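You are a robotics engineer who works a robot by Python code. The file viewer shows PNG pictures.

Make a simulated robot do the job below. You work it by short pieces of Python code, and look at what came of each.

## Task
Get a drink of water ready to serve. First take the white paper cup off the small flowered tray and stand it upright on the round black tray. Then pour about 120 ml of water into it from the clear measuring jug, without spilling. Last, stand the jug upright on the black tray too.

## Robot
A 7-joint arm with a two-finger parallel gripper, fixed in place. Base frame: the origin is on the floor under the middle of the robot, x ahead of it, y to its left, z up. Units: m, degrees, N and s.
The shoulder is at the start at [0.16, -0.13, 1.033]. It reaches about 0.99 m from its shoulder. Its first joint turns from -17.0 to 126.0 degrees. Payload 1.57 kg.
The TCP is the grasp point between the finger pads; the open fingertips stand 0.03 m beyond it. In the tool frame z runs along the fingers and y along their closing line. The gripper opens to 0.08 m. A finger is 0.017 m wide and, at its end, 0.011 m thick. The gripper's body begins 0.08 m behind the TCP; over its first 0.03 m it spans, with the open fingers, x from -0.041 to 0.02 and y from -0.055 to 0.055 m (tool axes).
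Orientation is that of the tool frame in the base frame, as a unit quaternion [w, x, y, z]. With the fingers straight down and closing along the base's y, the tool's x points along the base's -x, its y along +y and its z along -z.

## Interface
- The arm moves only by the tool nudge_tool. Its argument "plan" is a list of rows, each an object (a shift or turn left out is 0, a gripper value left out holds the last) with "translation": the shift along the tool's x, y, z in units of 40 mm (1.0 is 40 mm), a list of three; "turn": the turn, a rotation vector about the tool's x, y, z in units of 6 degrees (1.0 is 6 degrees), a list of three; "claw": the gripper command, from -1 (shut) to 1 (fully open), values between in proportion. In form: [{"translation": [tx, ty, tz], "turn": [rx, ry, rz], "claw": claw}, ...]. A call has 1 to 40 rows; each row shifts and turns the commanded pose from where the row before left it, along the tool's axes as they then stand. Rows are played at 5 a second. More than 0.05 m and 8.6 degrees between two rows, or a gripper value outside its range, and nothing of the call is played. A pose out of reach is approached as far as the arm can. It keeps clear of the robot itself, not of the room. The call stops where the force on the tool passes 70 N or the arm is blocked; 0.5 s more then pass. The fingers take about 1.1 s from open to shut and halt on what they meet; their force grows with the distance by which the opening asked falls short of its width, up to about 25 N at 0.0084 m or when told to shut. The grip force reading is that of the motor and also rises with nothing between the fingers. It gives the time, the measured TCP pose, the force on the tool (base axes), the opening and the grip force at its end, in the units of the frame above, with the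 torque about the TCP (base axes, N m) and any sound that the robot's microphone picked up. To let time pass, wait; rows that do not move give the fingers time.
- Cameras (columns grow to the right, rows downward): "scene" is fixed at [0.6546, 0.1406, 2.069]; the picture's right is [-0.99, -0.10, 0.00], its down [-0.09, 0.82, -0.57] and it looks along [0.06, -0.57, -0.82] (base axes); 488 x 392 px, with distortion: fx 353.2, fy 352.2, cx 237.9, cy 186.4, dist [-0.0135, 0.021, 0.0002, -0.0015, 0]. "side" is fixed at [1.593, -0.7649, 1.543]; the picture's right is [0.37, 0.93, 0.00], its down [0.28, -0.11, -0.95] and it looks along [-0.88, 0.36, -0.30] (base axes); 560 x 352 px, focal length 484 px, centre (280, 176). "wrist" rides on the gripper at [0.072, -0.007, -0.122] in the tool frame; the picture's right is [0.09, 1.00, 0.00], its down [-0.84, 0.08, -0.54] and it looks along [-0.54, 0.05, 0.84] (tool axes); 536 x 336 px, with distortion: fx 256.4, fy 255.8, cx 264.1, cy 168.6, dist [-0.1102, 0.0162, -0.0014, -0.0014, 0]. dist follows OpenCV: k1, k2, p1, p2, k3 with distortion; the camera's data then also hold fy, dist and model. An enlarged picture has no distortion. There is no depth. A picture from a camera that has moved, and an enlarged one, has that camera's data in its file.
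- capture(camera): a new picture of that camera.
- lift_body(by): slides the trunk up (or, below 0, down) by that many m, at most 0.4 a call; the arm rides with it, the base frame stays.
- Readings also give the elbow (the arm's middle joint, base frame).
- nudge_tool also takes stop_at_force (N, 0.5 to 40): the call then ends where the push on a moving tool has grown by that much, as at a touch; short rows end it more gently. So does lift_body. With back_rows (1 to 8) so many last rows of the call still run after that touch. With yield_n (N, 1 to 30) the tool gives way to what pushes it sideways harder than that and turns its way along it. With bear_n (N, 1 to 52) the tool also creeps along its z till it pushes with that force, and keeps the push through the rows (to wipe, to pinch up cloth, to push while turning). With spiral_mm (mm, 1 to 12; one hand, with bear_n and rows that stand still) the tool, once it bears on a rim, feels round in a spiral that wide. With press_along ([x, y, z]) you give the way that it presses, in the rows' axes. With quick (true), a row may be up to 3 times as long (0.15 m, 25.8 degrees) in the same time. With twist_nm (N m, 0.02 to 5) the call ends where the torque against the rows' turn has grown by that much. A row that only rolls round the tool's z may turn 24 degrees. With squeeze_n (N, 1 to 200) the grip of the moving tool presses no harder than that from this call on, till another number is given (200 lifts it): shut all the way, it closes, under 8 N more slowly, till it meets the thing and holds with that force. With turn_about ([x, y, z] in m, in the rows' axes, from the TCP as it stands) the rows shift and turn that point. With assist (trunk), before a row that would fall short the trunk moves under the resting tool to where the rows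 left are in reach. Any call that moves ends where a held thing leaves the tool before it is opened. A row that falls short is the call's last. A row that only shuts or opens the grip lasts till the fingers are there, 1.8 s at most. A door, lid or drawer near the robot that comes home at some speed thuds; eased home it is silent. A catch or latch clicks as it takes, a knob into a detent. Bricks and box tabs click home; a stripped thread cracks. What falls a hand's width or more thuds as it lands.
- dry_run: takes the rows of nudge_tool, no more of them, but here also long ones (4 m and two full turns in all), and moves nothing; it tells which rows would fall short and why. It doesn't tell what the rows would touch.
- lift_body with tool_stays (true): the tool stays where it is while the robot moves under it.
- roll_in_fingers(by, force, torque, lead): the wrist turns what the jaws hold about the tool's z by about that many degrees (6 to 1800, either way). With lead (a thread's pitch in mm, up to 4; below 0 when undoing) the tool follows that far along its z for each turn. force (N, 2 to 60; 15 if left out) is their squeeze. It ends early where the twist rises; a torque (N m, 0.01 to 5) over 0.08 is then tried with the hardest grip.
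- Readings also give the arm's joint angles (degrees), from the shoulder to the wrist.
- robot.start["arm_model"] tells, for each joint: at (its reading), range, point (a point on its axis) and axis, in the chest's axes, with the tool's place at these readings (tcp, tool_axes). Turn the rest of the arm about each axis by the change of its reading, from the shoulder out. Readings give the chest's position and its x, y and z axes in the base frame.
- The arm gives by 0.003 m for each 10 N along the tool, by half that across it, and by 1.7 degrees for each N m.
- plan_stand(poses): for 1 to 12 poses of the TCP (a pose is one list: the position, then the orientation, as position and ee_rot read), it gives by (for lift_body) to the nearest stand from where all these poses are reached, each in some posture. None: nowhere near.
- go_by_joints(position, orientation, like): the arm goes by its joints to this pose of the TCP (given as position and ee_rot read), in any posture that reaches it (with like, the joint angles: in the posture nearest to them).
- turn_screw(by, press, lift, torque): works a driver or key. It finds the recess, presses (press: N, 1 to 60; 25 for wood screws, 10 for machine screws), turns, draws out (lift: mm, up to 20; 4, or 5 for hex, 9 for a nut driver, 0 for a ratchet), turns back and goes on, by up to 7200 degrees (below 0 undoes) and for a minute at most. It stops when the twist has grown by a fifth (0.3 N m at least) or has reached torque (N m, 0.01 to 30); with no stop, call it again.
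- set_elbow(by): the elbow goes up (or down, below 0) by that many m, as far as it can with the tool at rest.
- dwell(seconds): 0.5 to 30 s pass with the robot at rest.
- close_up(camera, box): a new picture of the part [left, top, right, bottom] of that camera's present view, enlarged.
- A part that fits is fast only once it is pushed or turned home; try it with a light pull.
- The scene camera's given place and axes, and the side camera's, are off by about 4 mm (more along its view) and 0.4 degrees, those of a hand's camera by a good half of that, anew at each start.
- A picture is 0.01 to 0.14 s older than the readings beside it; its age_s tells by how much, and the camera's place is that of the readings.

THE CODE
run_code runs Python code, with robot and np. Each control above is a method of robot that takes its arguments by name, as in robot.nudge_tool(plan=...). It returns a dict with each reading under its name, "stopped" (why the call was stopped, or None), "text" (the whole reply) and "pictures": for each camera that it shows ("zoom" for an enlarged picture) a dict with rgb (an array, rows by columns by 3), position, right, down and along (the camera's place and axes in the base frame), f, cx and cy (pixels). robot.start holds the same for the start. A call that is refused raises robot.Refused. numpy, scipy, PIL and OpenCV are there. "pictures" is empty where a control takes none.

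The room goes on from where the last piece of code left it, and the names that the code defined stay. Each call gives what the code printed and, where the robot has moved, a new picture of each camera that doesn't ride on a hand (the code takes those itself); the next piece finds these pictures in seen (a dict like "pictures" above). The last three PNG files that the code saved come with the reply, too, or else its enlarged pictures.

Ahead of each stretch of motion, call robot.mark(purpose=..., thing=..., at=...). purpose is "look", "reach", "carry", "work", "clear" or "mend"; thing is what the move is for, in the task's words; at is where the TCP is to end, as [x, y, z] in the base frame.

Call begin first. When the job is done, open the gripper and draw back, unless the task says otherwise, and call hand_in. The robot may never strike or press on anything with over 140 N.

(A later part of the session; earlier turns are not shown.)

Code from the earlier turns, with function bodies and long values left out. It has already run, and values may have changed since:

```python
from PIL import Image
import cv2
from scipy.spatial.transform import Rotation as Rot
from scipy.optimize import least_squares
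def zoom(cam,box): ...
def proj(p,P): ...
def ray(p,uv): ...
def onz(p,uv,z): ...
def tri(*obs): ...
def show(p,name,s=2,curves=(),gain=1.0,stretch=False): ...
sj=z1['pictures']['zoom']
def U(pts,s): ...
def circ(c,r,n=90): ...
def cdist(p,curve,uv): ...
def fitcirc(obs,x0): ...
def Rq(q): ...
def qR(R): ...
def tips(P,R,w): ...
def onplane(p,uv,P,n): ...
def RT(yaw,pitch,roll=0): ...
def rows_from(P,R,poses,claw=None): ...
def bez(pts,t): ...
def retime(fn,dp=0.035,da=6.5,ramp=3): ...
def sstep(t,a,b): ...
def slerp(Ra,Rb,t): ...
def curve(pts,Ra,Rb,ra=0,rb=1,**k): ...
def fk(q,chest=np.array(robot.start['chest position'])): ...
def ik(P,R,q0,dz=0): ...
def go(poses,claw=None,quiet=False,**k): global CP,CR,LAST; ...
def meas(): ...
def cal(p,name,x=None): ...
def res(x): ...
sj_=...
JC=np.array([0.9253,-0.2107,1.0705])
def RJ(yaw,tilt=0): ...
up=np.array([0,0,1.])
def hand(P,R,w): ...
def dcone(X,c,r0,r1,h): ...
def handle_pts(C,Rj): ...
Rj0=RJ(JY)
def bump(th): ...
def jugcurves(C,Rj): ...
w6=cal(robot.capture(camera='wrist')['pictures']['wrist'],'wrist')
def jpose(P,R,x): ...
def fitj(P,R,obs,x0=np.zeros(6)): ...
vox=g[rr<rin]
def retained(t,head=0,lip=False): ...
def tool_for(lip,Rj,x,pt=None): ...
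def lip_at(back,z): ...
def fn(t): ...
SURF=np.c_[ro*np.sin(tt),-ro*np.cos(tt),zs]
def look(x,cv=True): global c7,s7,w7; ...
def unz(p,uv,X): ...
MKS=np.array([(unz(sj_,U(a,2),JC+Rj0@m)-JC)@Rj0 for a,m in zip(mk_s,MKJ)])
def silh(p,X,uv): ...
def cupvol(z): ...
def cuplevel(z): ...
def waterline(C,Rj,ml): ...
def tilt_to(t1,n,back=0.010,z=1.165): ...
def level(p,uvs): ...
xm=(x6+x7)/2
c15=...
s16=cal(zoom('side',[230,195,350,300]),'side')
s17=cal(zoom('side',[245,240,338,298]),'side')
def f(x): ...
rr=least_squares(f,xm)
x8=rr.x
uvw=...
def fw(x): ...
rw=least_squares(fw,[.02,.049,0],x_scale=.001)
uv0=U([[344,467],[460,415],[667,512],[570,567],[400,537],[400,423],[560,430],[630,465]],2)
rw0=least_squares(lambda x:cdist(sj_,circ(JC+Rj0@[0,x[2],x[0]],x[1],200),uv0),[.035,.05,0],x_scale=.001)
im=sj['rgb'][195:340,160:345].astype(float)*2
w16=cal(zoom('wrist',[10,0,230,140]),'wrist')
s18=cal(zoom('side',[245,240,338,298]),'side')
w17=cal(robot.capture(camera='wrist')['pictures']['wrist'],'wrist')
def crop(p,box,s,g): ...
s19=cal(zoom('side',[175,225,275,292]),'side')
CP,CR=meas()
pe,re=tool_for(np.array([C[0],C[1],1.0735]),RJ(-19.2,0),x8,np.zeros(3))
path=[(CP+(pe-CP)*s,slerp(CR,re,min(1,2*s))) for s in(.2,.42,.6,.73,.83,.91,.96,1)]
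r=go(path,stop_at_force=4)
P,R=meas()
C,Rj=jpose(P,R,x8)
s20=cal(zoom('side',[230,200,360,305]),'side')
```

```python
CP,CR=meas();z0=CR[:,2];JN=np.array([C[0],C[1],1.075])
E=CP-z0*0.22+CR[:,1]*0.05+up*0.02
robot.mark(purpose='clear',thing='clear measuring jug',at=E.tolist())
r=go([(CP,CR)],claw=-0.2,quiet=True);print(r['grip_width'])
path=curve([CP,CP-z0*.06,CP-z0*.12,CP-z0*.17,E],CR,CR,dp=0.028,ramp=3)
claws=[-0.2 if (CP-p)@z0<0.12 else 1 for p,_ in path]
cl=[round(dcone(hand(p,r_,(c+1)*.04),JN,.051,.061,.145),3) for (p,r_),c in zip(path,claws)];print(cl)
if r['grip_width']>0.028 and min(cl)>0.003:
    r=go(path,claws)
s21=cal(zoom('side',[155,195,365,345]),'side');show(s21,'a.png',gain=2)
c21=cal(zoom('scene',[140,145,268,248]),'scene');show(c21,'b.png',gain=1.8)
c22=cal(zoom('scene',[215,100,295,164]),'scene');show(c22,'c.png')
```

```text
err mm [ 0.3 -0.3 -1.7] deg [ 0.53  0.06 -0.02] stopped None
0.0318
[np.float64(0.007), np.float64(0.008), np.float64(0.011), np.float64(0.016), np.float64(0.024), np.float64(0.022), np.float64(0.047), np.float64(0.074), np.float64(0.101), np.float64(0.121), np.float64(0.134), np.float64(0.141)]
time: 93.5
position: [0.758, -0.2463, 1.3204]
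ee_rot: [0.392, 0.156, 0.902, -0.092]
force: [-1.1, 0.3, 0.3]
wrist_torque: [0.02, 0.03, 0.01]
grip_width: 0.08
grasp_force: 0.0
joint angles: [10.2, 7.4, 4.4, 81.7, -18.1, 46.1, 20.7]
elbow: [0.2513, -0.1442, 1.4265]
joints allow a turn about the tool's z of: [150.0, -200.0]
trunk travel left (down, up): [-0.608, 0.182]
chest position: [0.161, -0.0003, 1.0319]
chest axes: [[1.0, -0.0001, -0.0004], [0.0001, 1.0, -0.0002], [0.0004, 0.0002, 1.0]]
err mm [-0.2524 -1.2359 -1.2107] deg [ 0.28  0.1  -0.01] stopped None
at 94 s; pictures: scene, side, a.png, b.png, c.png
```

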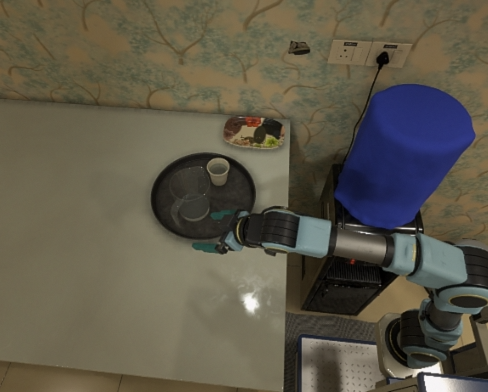

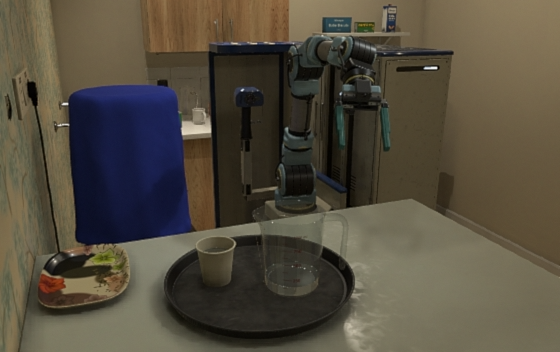

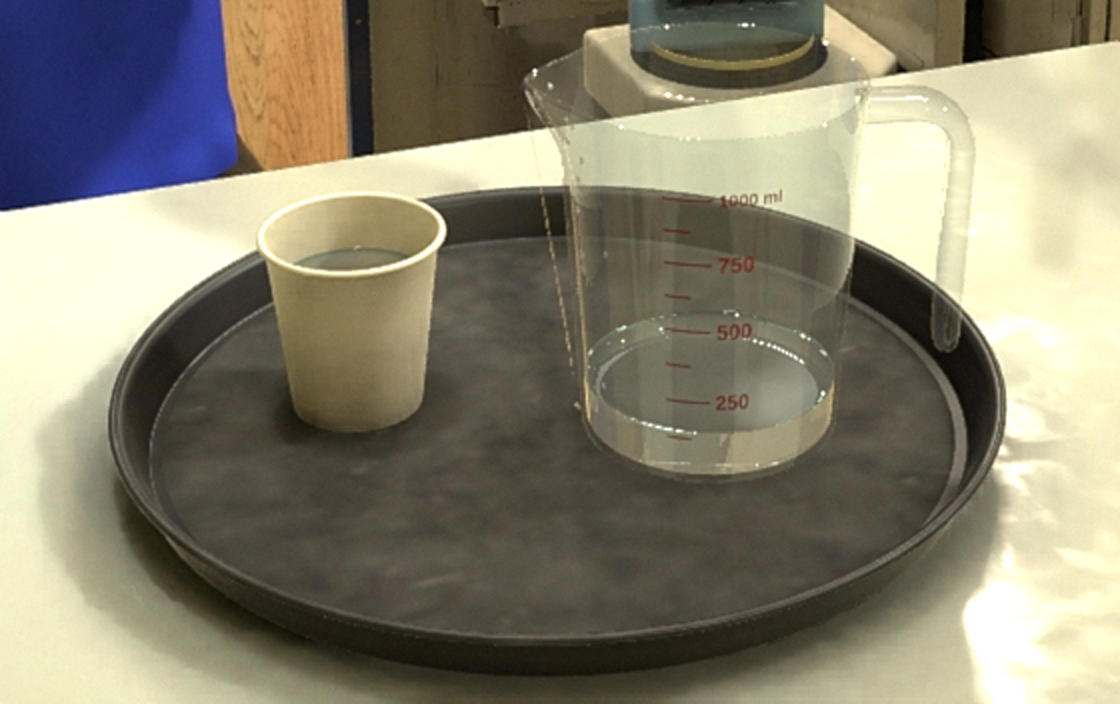

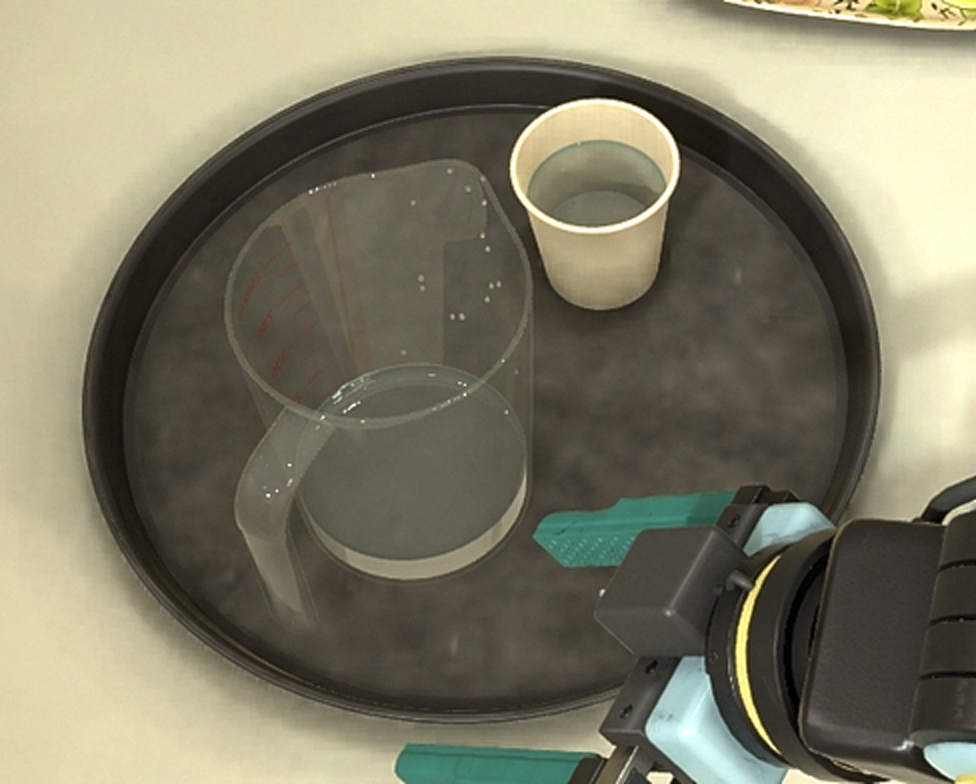

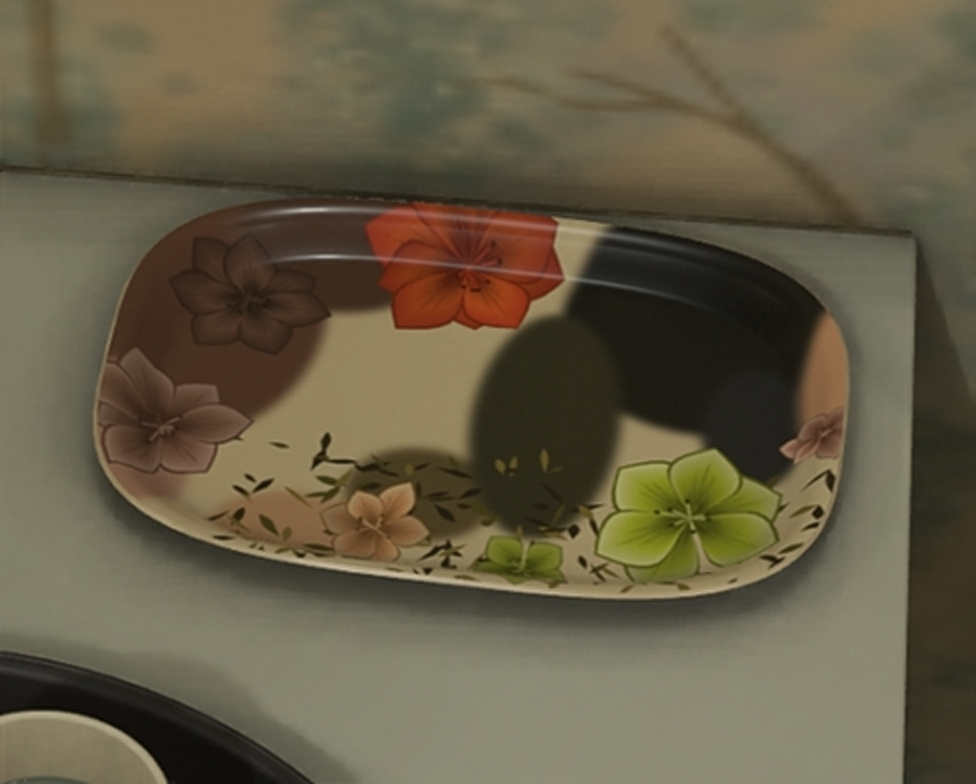

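Request:
hand_in()

```text
Handed in.
```

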